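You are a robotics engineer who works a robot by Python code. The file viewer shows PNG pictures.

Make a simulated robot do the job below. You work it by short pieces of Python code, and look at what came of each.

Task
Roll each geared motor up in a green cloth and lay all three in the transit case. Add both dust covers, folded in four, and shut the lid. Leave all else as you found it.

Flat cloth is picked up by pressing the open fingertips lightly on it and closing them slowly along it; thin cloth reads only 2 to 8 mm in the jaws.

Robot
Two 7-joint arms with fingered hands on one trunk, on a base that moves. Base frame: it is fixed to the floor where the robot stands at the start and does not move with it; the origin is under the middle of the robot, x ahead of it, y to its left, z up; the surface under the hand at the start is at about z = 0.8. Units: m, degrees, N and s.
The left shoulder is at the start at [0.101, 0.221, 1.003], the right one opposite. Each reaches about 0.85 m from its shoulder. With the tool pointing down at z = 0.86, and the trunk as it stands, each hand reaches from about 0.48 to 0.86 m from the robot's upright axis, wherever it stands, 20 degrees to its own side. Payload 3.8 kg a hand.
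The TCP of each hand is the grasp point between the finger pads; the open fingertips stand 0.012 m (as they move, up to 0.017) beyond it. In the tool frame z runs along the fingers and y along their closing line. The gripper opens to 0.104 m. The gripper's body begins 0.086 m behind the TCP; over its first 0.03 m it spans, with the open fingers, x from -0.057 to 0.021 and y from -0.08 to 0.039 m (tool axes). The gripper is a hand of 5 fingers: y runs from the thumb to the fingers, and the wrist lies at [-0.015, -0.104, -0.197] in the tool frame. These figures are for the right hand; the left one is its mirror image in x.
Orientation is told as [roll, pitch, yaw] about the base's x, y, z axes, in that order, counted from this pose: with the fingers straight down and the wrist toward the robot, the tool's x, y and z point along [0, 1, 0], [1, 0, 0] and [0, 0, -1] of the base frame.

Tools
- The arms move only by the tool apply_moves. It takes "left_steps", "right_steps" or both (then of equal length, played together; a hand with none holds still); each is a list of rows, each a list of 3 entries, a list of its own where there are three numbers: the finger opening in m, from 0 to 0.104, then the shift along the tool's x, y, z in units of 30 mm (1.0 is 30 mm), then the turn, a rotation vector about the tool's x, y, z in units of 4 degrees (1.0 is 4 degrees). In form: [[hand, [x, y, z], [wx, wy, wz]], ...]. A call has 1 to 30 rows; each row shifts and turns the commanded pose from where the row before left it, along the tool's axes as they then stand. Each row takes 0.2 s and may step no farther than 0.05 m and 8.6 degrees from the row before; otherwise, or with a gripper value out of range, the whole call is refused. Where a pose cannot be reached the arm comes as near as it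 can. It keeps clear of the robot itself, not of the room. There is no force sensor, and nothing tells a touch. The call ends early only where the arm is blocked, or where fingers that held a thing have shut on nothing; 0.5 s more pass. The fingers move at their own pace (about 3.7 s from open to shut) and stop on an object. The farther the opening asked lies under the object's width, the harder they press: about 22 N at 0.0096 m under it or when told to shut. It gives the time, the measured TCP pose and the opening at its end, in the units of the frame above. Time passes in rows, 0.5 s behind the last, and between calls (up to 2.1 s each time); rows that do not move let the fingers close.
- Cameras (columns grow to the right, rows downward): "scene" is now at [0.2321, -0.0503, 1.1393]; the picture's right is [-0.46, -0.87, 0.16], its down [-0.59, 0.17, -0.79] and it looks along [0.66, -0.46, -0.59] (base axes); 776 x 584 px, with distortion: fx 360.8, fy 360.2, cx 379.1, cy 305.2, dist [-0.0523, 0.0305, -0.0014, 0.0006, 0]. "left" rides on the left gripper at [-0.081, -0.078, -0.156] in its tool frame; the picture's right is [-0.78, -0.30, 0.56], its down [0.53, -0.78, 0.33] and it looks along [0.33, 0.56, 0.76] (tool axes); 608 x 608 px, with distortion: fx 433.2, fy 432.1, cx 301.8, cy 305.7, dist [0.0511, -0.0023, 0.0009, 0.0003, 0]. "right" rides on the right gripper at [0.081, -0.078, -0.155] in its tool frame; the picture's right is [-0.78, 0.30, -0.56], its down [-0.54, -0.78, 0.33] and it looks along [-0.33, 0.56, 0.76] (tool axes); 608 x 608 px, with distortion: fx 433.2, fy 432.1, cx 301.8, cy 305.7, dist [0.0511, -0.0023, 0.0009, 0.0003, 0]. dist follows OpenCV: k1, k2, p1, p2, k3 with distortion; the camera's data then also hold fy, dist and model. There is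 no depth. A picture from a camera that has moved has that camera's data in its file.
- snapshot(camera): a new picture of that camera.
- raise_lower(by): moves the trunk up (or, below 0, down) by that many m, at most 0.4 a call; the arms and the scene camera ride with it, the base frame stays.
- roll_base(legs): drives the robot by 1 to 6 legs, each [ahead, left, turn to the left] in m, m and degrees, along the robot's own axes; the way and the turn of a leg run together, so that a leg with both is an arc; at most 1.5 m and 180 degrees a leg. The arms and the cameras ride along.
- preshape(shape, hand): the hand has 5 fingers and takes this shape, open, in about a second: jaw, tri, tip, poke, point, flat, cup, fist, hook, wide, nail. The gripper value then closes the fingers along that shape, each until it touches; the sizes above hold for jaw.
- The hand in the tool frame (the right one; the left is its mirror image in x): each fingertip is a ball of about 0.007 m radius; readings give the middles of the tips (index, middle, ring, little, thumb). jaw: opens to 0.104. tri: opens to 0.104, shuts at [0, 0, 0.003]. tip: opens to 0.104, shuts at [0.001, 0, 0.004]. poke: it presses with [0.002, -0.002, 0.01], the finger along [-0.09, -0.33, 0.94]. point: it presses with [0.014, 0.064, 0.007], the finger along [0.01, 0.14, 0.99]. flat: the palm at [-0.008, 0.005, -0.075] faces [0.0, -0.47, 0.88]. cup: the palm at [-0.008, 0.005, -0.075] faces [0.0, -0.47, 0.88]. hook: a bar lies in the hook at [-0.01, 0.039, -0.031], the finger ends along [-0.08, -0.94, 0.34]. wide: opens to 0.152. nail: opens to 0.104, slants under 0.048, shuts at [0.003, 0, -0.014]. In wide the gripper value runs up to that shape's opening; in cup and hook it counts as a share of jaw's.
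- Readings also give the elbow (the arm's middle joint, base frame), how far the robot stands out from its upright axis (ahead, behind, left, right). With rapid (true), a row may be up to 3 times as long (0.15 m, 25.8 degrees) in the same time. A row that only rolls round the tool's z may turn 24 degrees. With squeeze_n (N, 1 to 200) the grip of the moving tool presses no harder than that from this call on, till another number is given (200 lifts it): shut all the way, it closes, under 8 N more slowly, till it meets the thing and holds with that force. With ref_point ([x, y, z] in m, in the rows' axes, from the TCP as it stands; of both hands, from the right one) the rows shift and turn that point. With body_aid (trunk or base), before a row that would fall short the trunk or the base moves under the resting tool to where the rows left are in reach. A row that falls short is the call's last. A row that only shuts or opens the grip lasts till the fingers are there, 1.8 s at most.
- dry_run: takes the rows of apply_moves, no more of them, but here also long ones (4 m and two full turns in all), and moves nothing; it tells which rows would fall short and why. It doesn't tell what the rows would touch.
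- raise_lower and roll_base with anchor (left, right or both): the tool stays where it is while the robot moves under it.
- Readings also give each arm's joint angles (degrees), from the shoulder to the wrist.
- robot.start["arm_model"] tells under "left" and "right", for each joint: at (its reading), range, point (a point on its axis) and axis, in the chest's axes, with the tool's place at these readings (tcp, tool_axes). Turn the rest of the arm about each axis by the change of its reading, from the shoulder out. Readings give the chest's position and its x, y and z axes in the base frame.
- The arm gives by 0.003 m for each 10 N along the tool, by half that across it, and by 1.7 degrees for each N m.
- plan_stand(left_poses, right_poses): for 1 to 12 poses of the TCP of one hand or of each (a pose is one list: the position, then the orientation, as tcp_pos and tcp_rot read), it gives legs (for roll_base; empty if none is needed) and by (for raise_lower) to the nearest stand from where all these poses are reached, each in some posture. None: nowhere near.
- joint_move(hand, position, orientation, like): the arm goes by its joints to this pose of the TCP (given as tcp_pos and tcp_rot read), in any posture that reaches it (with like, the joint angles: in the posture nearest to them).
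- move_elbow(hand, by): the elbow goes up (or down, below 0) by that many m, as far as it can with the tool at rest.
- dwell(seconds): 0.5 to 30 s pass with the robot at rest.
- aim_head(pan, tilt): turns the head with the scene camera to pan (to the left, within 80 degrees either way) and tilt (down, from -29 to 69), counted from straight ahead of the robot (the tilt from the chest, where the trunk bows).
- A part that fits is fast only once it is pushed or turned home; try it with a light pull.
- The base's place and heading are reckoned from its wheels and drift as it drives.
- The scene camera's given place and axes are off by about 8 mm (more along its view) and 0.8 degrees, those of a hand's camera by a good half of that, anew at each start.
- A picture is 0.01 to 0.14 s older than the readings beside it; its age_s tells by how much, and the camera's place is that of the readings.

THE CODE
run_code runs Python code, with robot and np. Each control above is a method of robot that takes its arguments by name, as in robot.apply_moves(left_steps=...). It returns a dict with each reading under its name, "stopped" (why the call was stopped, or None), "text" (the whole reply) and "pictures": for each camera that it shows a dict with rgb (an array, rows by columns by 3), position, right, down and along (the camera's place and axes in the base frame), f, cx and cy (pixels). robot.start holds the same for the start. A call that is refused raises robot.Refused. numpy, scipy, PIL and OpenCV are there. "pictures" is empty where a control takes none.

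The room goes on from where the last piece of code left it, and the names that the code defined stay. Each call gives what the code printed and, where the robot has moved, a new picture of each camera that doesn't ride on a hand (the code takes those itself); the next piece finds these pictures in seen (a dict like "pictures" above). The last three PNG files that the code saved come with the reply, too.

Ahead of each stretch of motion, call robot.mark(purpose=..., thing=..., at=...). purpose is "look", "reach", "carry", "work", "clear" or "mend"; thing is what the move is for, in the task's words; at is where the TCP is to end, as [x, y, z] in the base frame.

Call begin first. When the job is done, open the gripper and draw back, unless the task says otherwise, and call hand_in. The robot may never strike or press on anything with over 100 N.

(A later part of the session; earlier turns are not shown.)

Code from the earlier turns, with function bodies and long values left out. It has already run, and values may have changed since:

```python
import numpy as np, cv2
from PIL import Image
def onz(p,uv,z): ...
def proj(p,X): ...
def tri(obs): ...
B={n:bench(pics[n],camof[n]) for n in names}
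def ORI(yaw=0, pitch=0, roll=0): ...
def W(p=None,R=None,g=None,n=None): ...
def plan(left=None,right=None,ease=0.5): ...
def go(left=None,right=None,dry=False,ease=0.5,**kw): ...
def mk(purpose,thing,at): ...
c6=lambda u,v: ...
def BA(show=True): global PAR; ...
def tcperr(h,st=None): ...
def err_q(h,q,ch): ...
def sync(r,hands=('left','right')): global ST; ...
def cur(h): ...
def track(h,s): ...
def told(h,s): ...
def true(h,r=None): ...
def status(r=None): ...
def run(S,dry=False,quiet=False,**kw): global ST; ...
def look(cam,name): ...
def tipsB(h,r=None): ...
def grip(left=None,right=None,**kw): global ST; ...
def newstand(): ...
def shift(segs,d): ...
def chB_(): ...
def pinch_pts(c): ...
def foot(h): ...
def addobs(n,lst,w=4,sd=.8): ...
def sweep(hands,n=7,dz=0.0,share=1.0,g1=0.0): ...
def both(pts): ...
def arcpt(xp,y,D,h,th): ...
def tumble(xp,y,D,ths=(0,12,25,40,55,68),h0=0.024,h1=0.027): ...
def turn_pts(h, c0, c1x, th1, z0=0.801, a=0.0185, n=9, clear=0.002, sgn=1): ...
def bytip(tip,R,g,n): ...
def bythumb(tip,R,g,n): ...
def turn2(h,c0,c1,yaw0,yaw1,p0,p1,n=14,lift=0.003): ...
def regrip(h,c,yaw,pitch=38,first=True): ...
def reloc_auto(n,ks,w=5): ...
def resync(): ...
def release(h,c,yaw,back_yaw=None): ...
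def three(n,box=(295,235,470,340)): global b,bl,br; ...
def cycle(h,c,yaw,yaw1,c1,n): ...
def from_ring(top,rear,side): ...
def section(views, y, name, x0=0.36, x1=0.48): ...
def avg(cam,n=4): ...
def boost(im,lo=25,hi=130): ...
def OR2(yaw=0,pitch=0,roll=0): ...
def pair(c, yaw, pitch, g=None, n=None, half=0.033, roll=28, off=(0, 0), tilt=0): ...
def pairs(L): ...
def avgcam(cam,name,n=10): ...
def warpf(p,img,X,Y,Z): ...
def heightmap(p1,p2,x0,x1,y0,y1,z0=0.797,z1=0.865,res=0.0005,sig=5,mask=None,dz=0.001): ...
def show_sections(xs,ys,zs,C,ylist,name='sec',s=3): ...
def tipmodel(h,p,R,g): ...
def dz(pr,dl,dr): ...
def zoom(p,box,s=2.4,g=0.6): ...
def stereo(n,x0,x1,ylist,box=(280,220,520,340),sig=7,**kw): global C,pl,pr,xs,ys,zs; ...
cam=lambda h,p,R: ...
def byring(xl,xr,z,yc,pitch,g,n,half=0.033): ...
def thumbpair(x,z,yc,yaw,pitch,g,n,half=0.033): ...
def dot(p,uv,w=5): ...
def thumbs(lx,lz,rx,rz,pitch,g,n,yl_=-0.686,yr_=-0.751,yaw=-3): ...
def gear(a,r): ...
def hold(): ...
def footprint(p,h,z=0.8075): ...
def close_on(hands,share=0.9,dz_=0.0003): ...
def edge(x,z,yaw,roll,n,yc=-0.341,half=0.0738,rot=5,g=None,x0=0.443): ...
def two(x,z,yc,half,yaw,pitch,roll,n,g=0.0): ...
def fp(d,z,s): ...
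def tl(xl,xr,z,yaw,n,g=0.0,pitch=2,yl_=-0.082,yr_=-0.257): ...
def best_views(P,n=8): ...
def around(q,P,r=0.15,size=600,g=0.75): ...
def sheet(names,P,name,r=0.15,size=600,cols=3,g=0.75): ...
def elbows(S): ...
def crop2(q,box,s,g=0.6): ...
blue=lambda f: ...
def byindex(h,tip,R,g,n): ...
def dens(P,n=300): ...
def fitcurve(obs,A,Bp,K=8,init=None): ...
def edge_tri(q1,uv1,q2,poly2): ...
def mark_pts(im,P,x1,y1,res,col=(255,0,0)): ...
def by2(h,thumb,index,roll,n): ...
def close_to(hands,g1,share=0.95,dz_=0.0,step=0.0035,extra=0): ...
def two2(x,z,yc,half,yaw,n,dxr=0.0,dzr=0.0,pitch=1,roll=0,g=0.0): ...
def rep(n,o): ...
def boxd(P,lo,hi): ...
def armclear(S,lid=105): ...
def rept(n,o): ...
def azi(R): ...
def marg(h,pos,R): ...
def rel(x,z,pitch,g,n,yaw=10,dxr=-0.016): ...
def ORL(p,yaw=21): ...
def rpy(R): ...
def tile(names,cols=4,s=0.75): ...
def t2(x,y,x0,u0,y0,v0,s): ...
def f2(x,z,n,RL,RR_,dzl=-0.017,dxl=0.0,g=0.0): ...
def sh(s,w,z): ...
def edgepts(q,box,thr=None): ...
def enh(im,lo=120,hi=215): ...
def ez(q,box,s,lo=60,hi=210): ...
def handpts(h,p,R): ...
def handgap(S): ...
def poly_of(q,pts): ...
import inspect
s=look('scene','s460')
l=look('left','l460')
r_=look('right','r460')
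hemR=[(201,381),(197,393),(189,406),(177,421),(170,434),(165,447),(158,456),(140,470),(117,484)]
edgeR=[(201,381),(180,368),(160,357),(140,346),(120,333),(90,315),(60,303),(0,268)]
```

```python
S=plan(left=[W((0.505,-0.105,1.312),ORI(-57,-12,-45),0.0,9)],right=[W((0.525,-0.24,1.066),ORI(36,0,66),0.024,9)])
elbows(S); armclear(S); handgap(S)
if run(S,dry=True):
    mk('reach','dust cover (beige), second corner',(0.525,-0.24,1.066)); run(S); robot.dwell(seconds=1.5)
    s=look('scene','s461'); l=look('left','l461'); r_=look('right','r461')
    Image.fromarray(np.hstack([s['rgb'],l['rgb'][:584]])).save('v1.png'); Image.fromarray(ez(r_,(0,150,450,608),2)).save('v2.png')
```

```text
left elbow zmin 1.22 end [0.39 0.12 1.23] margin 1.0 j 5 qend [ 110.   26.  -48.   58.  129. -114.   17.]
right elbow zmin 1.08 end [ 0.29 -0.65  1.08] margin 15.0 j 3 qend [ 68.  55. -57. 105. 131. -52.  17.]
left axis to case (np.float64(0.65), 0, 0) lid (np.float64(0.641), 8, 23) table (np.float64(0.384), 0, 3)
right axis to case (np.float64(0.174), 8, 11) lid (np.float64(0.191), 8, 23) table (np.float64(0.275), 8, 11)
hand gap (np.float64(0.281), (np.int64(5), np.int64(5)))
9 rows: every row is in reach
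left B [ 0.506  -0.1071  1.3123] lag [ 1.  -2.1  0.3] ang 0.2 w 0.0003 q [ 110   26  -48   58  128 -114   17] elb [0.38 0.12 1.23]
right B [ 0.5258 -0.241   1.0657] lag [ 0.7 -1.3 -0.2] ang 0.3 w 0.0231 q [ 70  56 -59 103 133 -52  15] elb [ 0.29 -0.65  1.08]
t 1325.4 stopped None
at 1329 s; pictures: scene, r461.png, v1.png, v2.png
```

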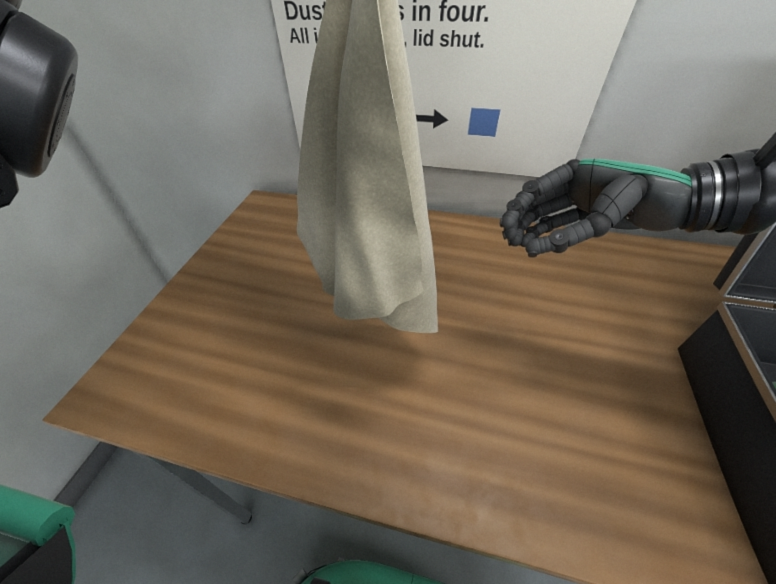

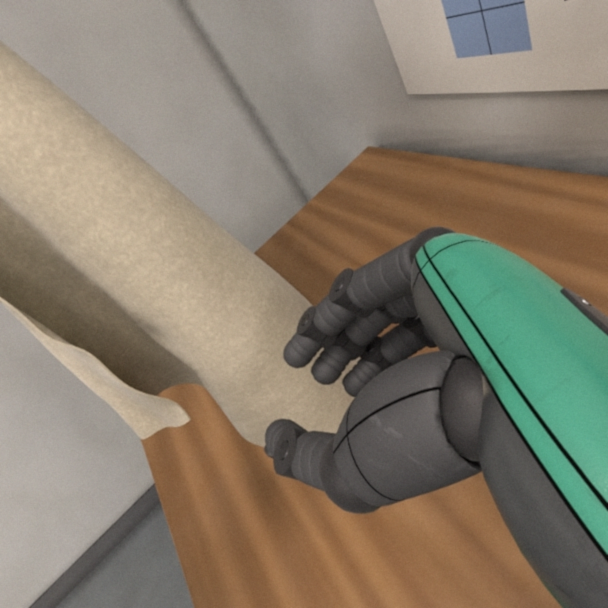

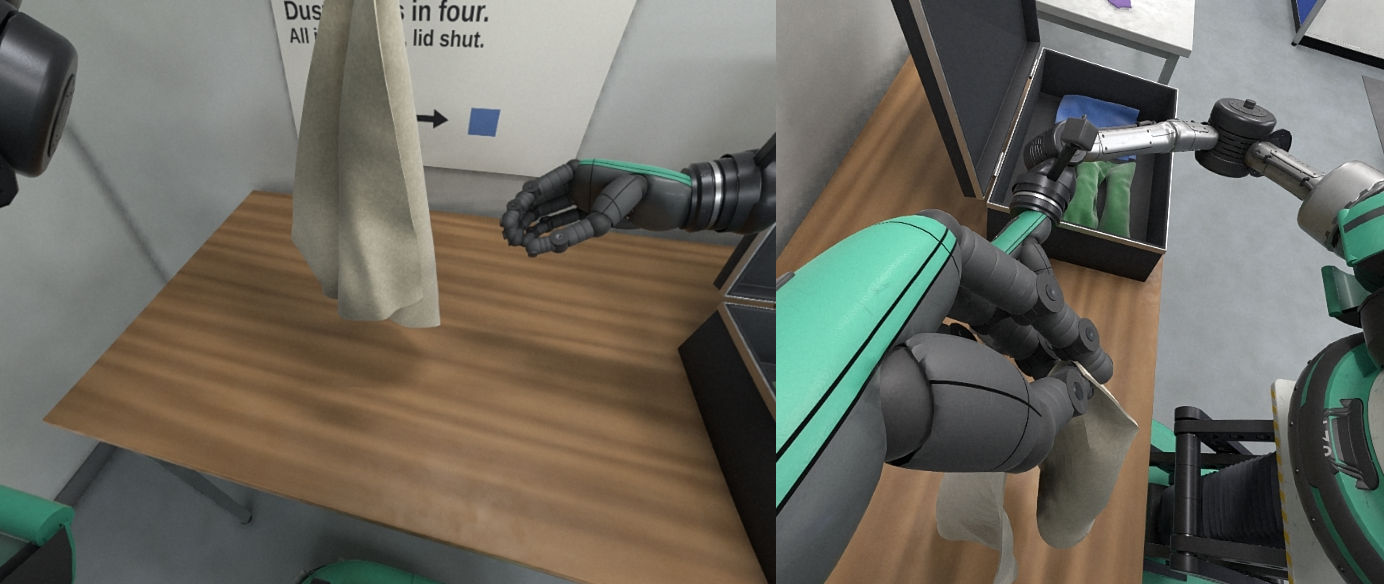

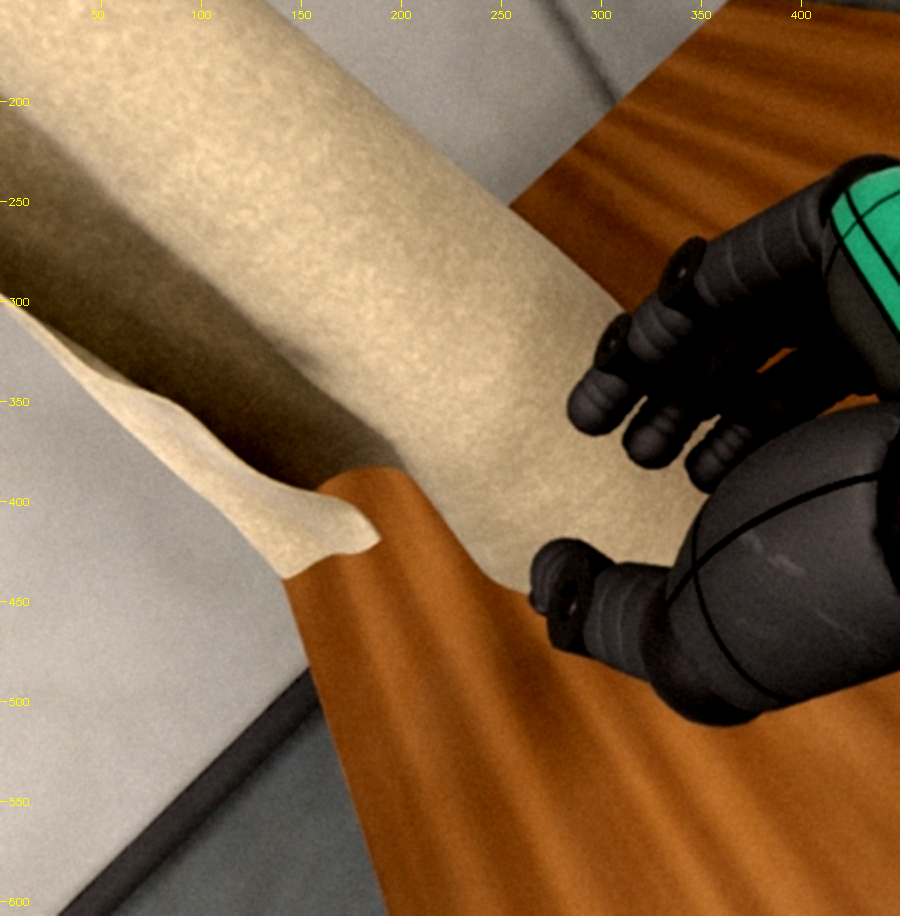

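```python
robot.dwell(seconds=2.0)
s=look('scene','s462'); r_=look('right','r462')
Image.fromarray(np.hstack([ez(s,(330,220,460,345),6),cv2.resize(ez(r_,(60,310,260,460),5),(1000,750))])).save('v1.png')
s2=look('scene','s463'); r2=look('right','r463')
Image.fromarray(np.hstack([ez(s2,(330,220,460,345),6),cv2.resize(ez(r2,(60,310,260,460),5),(1000,750))])).save('v2.png')
```

```text
at 1332 s; pictures: scene, s463.png, r463.png, v2.png
```

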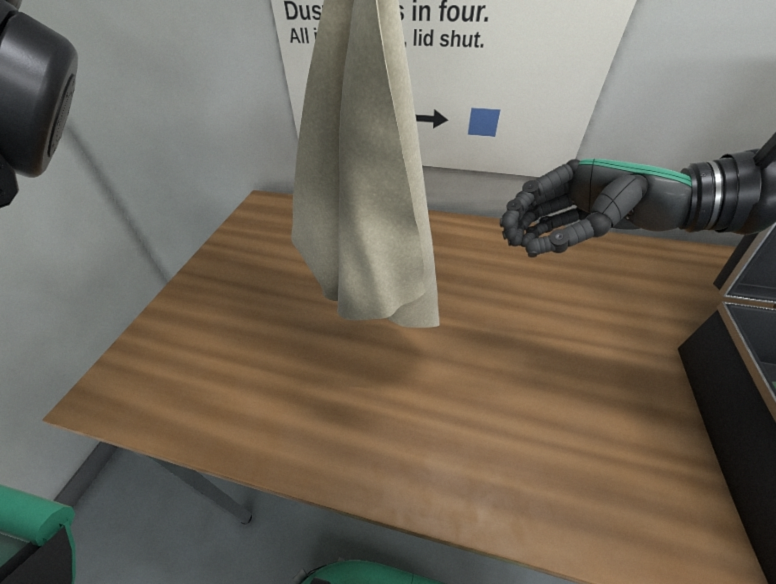

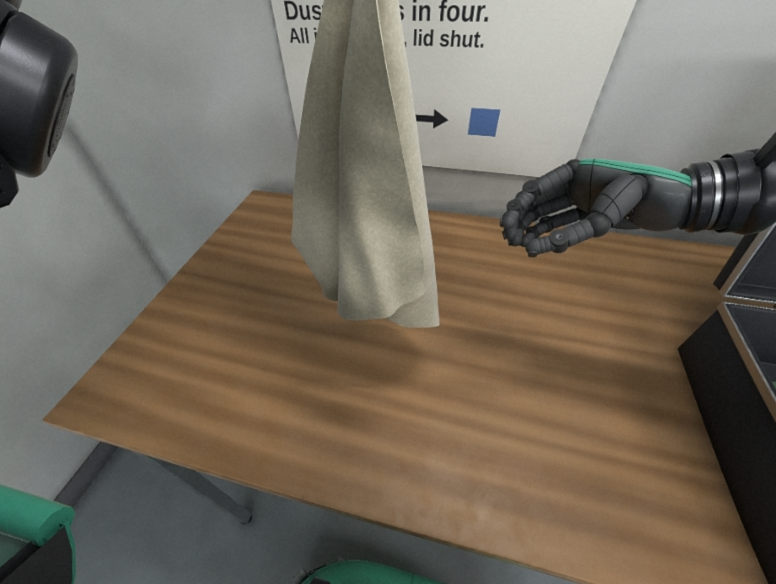

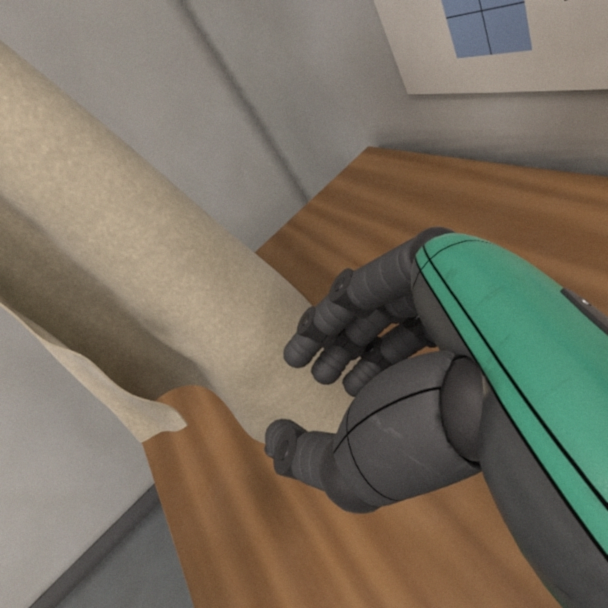

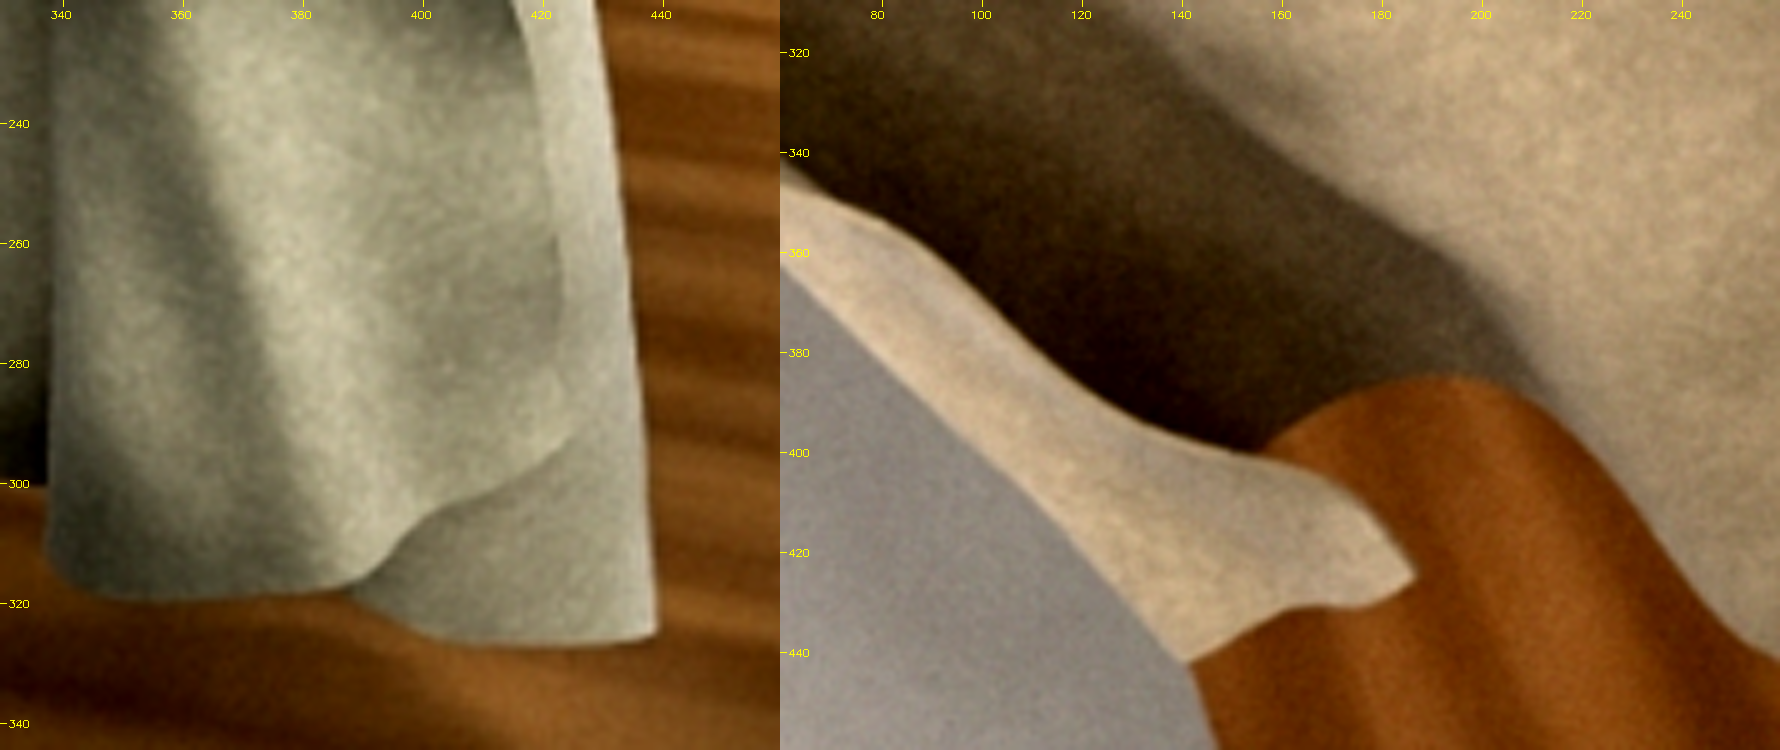

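```python
s,r_=s2,r2
print('C2',tri([(r_,(187,425)),(s,(426,292))]))
hemR=[(187,425),(182,429),(175,431),(166,430.5),(158,433),(150,438),(141,442)]
for uv in [(420,297),(410,302),(400,306),(394,313),(386,317)]:
    print(uv,edge_tri(s,uv,r_,hemR))
edgeR=[(187,425),(178,412),(168,404),(155,400),(135,395),(118,385),(100,369),(85,356),(60,346)]
for uv in [(423,281),(423.5,270),(422,255),(420,238),(416,222)]:
    print(uv,edge_tri(s,uv,r_,edgeR))
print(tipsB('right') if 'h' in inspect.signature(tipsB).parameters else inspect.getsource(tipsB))
for t in tipmodel('right',*true('right')[:2],0.023): print(t.round(4),proj(s,t).round(),proj(r_,t).round())
Image.fromarray(ez(s,(480,170,620,280),6,20,160)).save('v1.png')
```

```text
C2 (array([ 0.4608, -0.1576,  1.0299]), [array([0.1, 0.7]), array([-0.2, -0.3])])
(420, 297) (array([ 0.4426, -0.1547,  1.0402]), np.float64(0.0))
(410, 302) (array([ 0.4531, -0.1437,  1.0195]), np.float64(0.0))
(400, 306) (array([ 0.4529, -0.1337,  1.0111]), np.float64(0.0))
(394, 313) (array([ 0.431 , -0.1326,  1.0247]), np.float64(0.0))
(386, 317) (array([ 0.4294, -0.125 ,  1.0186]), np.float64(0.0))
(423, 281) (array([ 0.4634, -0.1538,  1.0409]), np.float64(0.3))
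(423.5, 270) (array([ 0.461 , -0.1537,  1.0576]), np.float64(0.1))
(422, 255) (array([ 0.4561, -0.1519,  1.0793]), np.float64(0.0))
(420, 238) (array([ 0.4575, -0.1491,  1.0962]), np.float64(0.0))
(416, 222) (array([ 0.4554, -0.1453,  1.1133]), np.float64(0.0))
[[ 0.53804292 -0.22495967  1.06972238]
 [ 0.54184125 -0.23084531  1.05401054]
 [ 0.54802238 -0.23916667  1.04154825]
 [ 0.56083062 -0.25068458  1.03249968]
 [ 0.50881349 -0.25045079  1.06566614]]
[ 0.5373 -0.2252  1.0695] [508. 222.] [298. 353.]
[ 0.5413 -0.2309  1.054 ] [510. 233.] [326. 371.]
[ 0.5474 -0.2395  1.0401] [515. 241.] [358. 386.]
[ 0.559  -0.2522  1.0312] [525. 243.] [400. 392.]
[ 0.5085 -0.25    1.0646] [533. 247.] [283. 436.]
at 1332 s; pictures: v1.png
```

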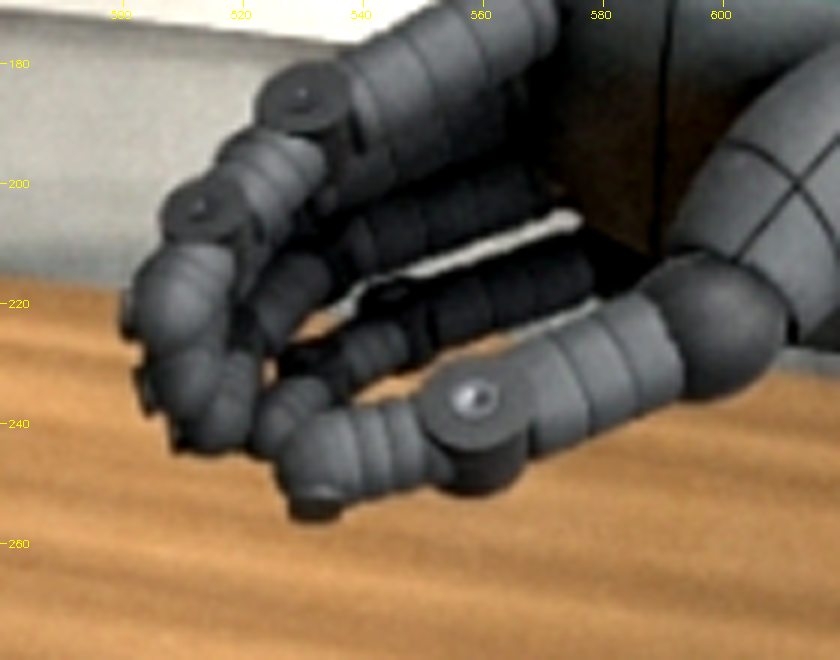

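```python
for z in (1.04,1.07):
    print('z',z)
    for uv in [(429,222),(432,245),(435,270),(437,295)]: print(' scene',uv,onz(s,uv,z).round(3))
    for uv in [(150,155),(200,197),(250,245),(300,295)]: print(' right far sil',uv,onz(r_,uv,z).round(3))
    for uv in [(60,255),(130,315),(190,357),(215,388)]: print(' right inner',uv,onz(r_,uv,z).round(3))
print(r_['position'])
r0=B['r460']; s0=B['s460']
print('old 2nd lobe silhouettes'); 
for uv in [(100,205),(150,250),(200,300),(250,343)]: print(onz(r0,uv,1.045).round(3))
print(r0['position'])
```

```text
z 1.04
 scene (429, 222) [ 0.562 -0.143  1.04 ]
 scene (432, 245) [ 0.521 -0.153  1.04 ]
 scene (435, 270) [ 0.483 -0.162  1.04 ]
 scene (437, 295) [ 0.449 -0.17   1.04 ]
 right far sil (150, 155) [0.61  0.418 1.04 ]
 right far sil (200, 197) [0.59  0.106 1.04 ]
 right far sil (250, 245) [ 0.576 -0.058  1.04 ]
 right far sil (300, 295) [ 0.567 -0.155  1.04 ]
 right inner (60, 255) [0.41  0.304 1.04 ]
 right inner (130, 315) [ 0.462 -0.003  1.04 ]
 right inner (190, 357) [ 0.487 -0.119  1.04 ]
 right inner (215, 388) [ 0.49  -0.163  1.04 ]
z 1.07
 scene (429, 222) [ 0.519 -0.148  1.07 ]
 scene (432, 245) [ 0.483 -0.157  1.07 ]
 scene (435, 270) [ 0.45  -0.165  1.07 ]
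 scene (437, 295) [ 0.42  -0.171  1.07 ]
 right far sil (150, 155) [0.595 0.273 1.07 ]
 right far sil (200, 197) [0.579 0.018 1.07 ]
 right far sil (250, 245) [ 0.568 -0.116  1.07 ]
 right far sil (300, 295) [ 0.56  -0.195  1.07 ]
 right inner (60, 255) [0.432 0.179 1.07 ]
 right inner (130, 315) [ 0.475 -0.071  1.07 ]
 right inner (190, 357) [ 0.495 -0.166  1.07 ]
 right inner (215, 388) [ 0.497 -0.202  1.07 ]
[ 0.52979358 -0.37427412  1.20357013]
old 2nd lobe silhouettes
[0.769 0.16  1.045]
[ 0.667 -0.014  1.045]
[ 0.604 -0.117  1.045]
[ 0.569 -0.181  1.045]
[ 0.46021788 -0.34510014  1.20997232]
at 1332 s; pictures: none, as the robot has not moved
```

```python
Rp=ORI(33,0,66); tgt=np.array([0.4505,-0.1433,1.0425])-0.003*Rp[:,2]
pre=tgt+np.array([0.021,-0.027,0.004])
S=plan(right=[W(pre,Rp,0.024,6)])
elbows(S)
if run(S,dry=True):
    mk('reach','dust cover (beige), second corner',tgt); run(S)
    s=look('scene','s464'); r_=look('right','r464')
    Image.fromarray(np.hstack([ez(s,(380,220,510,345),6,20,200),cv2.resize(ez(r_,(160,310,360,460),5,20,200),(1000,750))])).save('v1.png')
```

```text
right elbow zmin 1.07 end [ 0.3  -0.65  1.07] margin 25.0 j 3 qend [ 69.  55. -65. 119. 118. -36.  32.]
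6 rows: every row is in reach
left B [ 0.5056 -0.1071  1.3125] lag [ 0.6 -2.   0.5] ang 0.2 w 0.0003 q [ 110   26  -48   58  128 -114   17] elb [0.38 0.12 1.23]
right B [ 0.4737 -0.1732  1.0478] lag [ 0.7 -0.8  0.1] ang 0.3 w 0.0231 q [ 71  56 -67 118 121 -36  29] elb [ 0.3  -0.65  1.08]
t 1333.1 stopped None
at 1333 s; pictures: scene, s464.png, r464.png, v1.png
```

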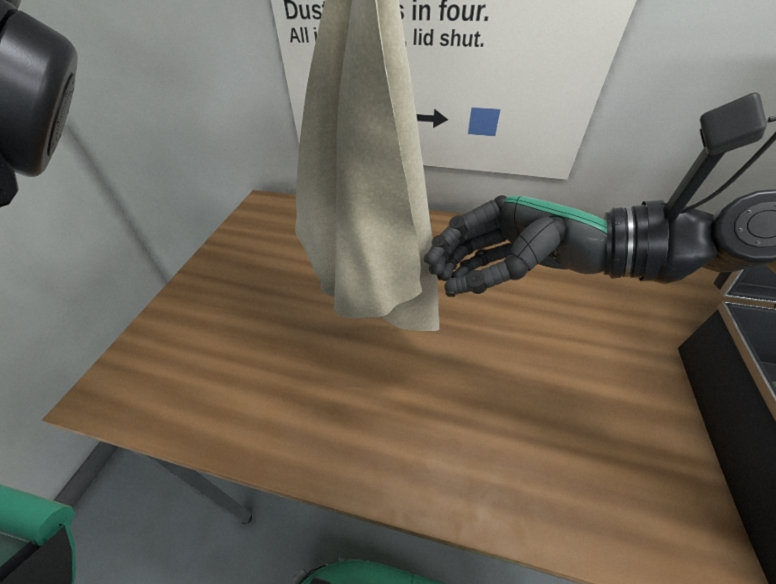

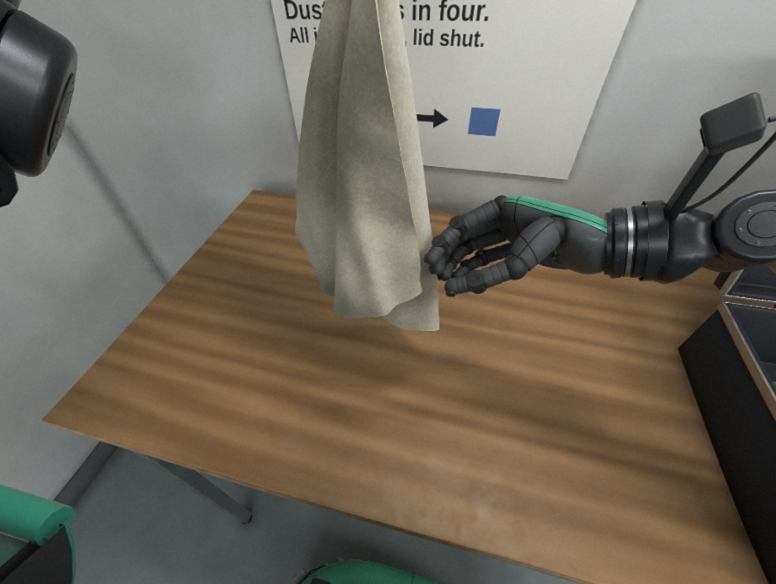

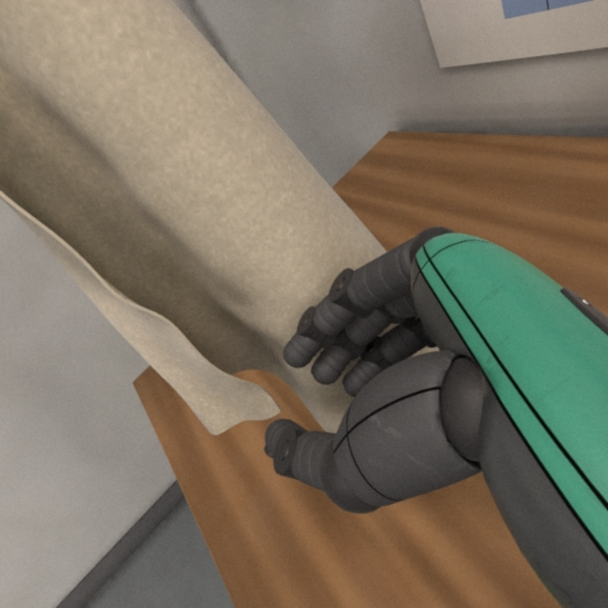

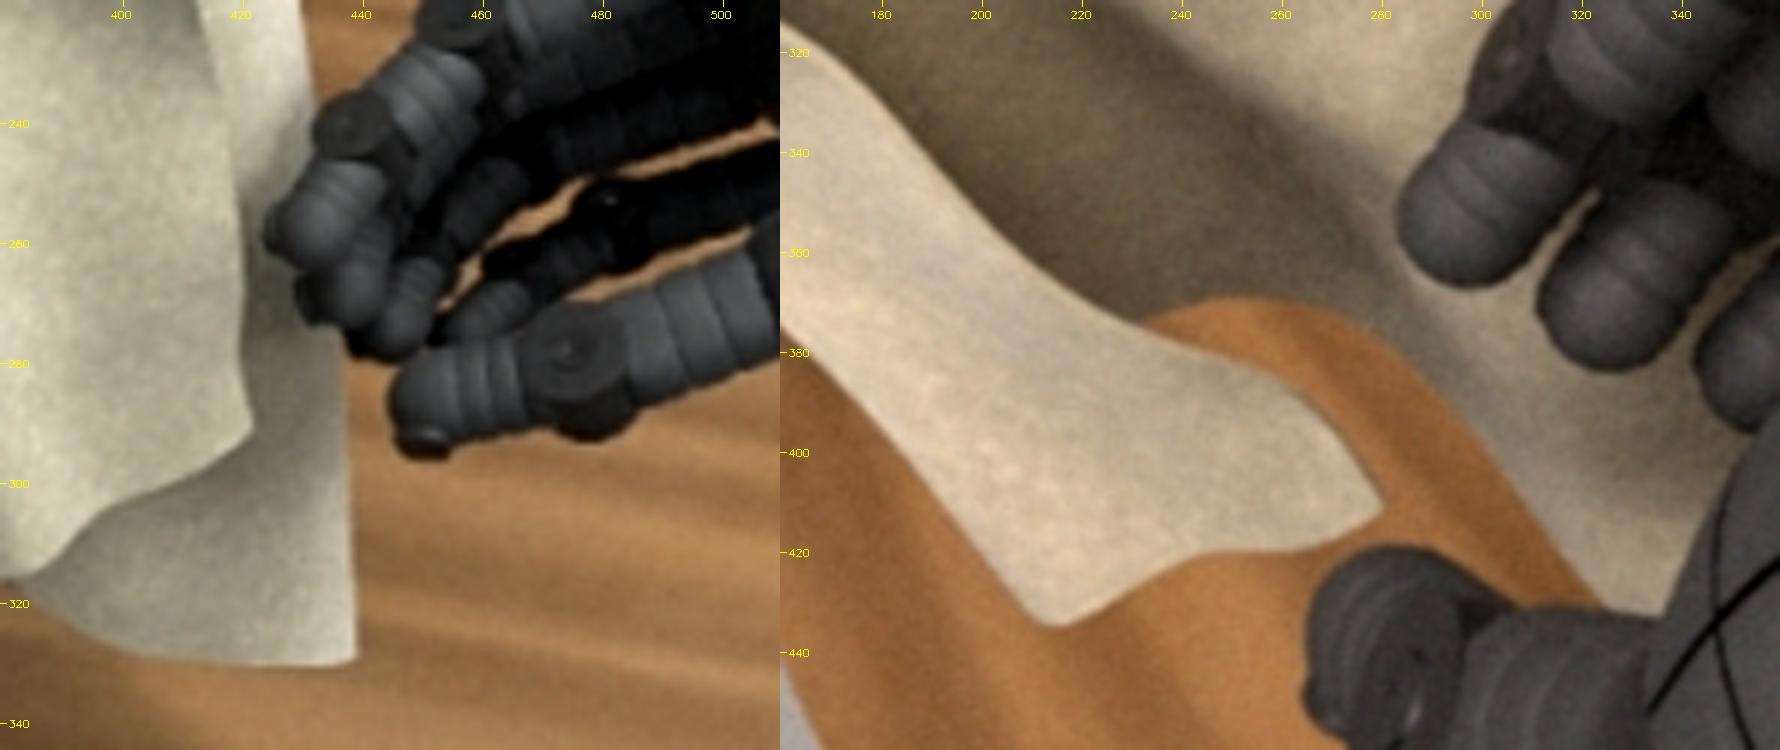

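```python
C2,e=tri([(r_,(280,412)),(s,(421.5,291.5))]); print(C2,e)
hemR=[(280,412),(272,417),(260,420),(243,420),(230,427),(215,435)]
for uv in [(414,298),(405,302),(397,305),(390,312)]: print(uv,edge_tri(s,uv,r_,hemR))
edgeR=[(280,412),(272,398),(262,387),(245,380),(228,374),(210,362),(190,339),(170,321)]
for uv in [(419.5,281),(420,270),(419.5,255),(417,238)]: print(uv,edge_tri(s,uv,r_,edgeR))
print(tipsB('right').round(4))
```

```text
[ 0.4605 -0.1534  1.0289] [array([0.1, 0.2]), array([-0.1, -0.1])]
(414, 298) (array([ 0.4353, -0.1504,  1.0449]), np.float64(0.0))
(405, 302) (array([ 0.4557, -0.1383,  1.0147]), np.float64(0.0))
(397, 305) (array([ 0.4461, -0.1321,  1.019 ]), np.float64(0.0))
(390, 312) (array([ 0.4295, -0.1291,  1.0263]), np.float64(0.0))
(419.5, 281) (array([ 0.4633, -0.1504,  1.0399]), np.float64(0.1))
(420, 270) (array([ 0.4606, -0.1505,  1.0567]), np.float64(0.0))
(419.5, 255) (array([ 0.4565, -0.1498,  1.078 ]), np.float64(0.1))
(417, 238) (array([ 0.4584, -0.1464,  1.0946]), np.float64(0.1))
[[ 0.4866 -0.1578  1.0518]
 [ 0.4902 -0.1638  1.0361]
 [ 0.496  -0.1724  1.0236]
 [ 0.5083 -0.1845  1.0146]
 [ 0.4563 -0.1819  1.0477]]
at 1333 s; pictures: none, as the robot has not moved
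```

```python
tgt=np.array([0.4495,-0.1405,1.0415])-0.003*Rp[:,2]
go(right=[W(tgt,Rp,0.024,4)])
s=look('scene','s465'); r_=look('right','r465')
Image.fromarray(np.hstack([ez(s,(360,220,490,345),6,20,200),cv2.resize(ez(r_,(190,320,390,470),5,20,200),(1000,750))])).save('v1.png')
```

```text
left B [ 0.5058 -0.1069  1.3124] lag [ 0.8 -1.9  0.4] ang 0.2 w 0.0003 q [ 110   26  -48   58  128 -114   17] elb [0.38 0.12 1.23]
right B [ 0.4519 -0.1434  1.042 ] lag [ 0.8 -0.8 -0.8] ang 0.3 w 0.0231 q [ 73  54 -72 121 113 -31  37] elb [ 0.31 -0.64  1.08]
t 1334.5 stopped None
at 1335 s; pictures: scene, s465.png, r465.png, v1.png
```

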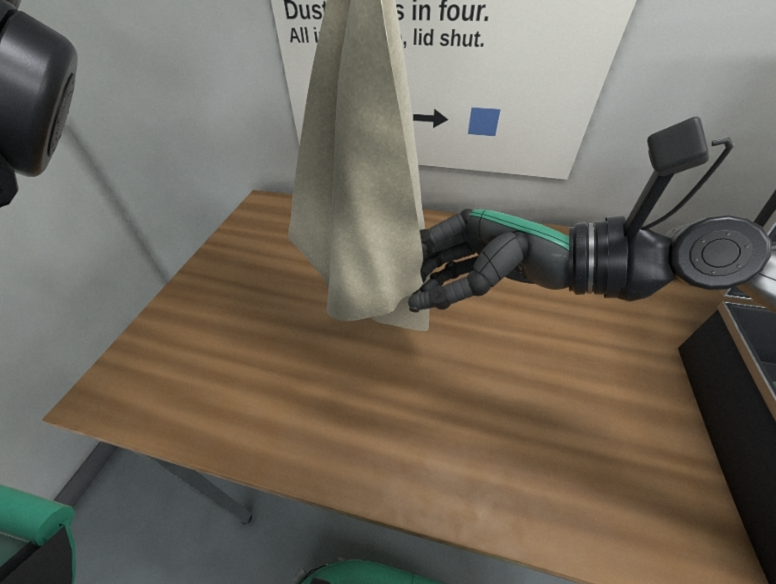

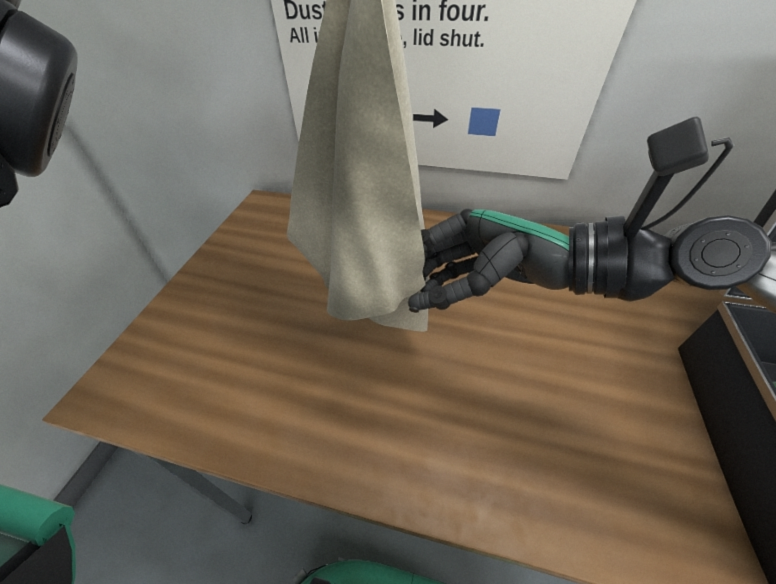

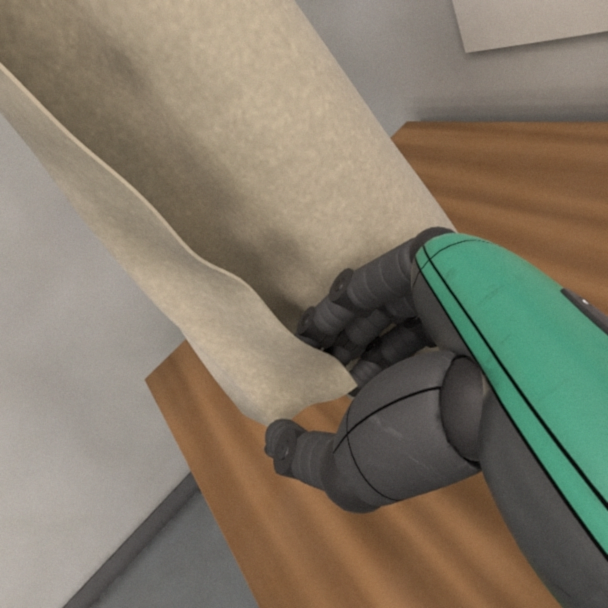

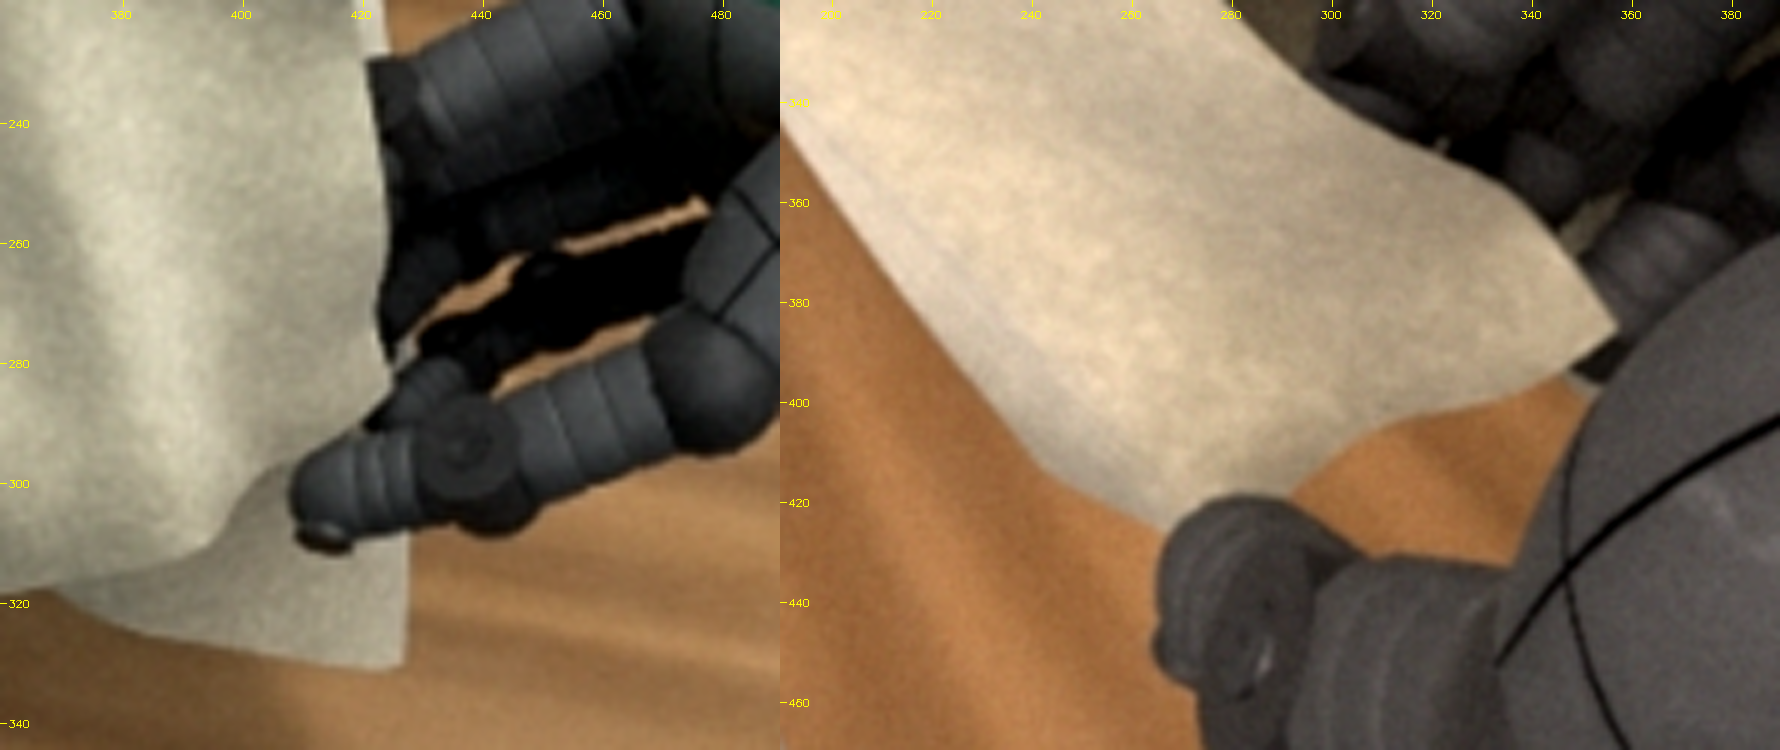

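```python
s=look('scene','s466'); r_=look('right','r466')
Image.fromarray(np.hstack([ez(s,(360,220,490,345),6,20,200),cv2.resize(ez(r_,(190,320,390,470),5,20,200),(1000,750))])).save('v1.png')
s=B['s465']; r_=B['r465']
p,R=true('right')[:2]
C2,e=tri([(r_,(357,385)),(s,(427,283))]); print(C2,e,((C2-p)@R*1000).round(1))
hemR=[(357,385),(345,395),(330,401),(310,405),(292,419),(270,428)]
for uv in [(420,291),(408,296),(400,302)]:
    X,e=edge_tri(s,uv,r_,hemR); print(uv,X,e,((X-p)@R*1000).round(1))
edgeR=[(357,385),(347,369),(335,356),(318,349),(300,340),(282,322),(265,303),(240,278)]
for uv in [(423,272),(424.5,258),(423,243),(421,230)]:
    X,e=edge_tri(s,uv,r_,edgeR); print(uv,X,e,((X-p)@R*1000).round(1))
```

```text
[ 0.4708 -0.1564  1.0325] [array([0.7, 2.4]), array([-0.5, -0.9])] [-17.3   8.7 -15.5]
(420, 291) [ 0.4434 -0.1543  1.0468] 0.0 [  2.5 -13.1  -6. ]
(408, 296) [ 0.4472 -0.1426  1.0334] 0.0 [-6.6 -3.5  6.5]
(400, 302) [ 0.4445 -0.1355  1.026 ] 0.0 [-10.3  -1.8  16.3]
(423, 272) [ 0.4733 -0.1519  1.0429] 0.3 [ -6.9  13.2 -17.6]
(424.5, 258) [ 0.4674 -0.153   1.0661] 0.1 [ 15.3   7.6 -24.9]
(423, 243) [ 0.4655 -0.1509  1.0845] 0.1 [ 33.2   7.1 -29.9]
(421, 230) [ 0.4656 -0.1484  1.098 ] 0.0 [ 46.4   8.5 -33.5]
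at 1335 s; pictures: s466.png, r466.png, v1.png
```

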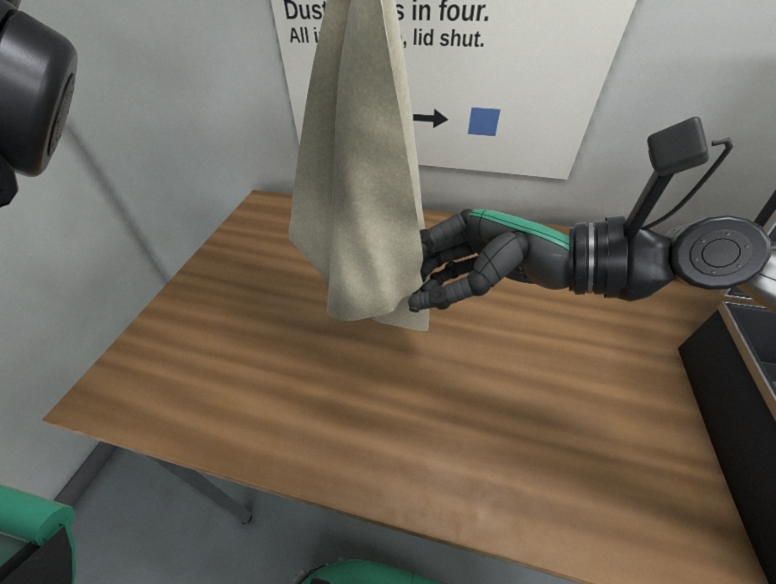

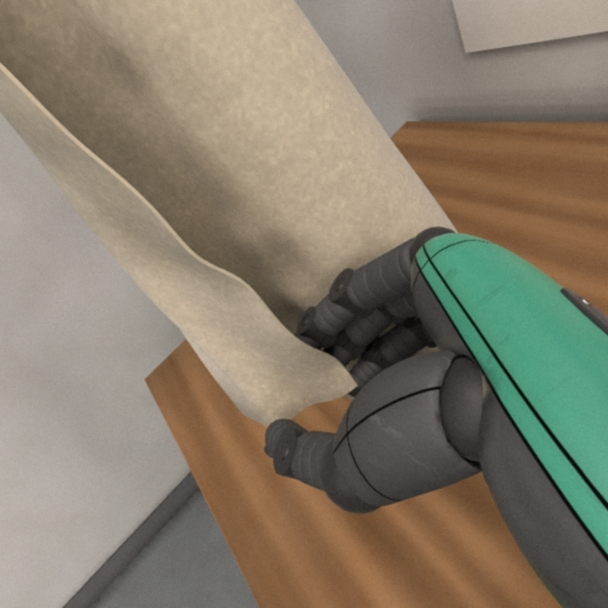

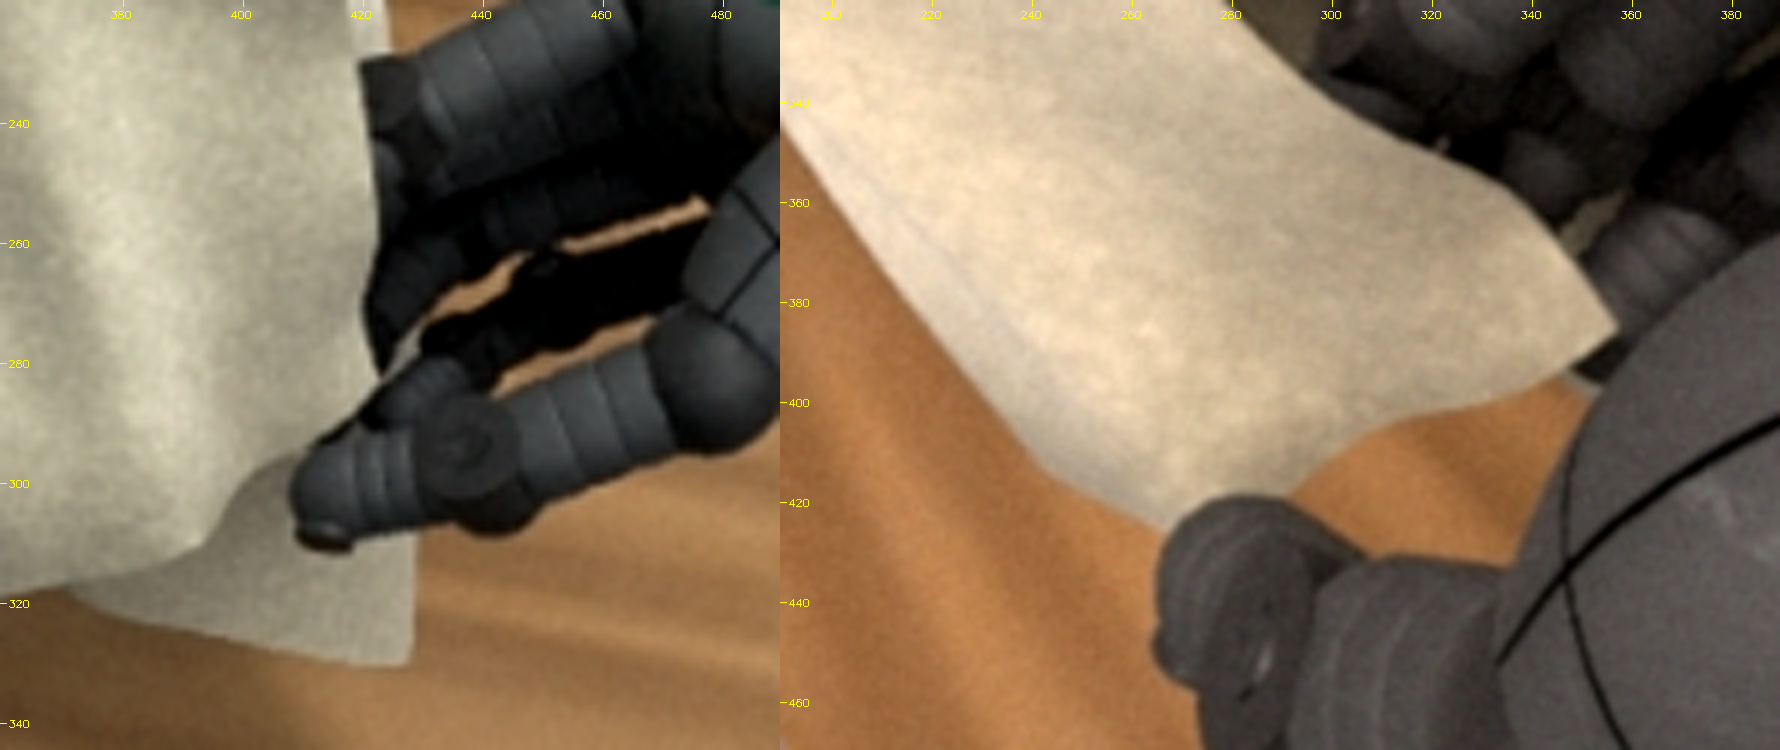

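```python
p,R=cur('right'); p1=p+R@np.array([0.003,0.003,-0.001])
S={'right':[(p+(p1-p)*min(1,(i+1)/2),R,g) for i,g in enumerate((0.016,0.008,0.002,0.0,0.0))]}
run(S)
s=look('scene','s467'); r_=look('right','r467')
Image.fromarray(np.hstack([ez(s,(360,220,490,345),6,20,200),cv2.resize(ez(r_,(190,320,390,470),5,20,200),(1000,750))])).save('v1.png')
```

```text
left B [ 0.5057 -0.1071  1.3123] lag [ 0.7 -2.   0.3] ang 0.2 w 0.0003 q [ 110   26  -48   58  128 -114   17] elb [0.38 0.12 1.23]
right B [ 0.4543 -0.1414  1.0463] lag [ 0.8 -0.8  0.3] ang 0.2 w 0.0 q [ 74  53 -72 121 112 -31  38] elb [ 0.31 -0.64  1.08]
t 1337.1 stopped None
at 1339 s; pictures: scene, s467.png, r467.png, v1.png
```

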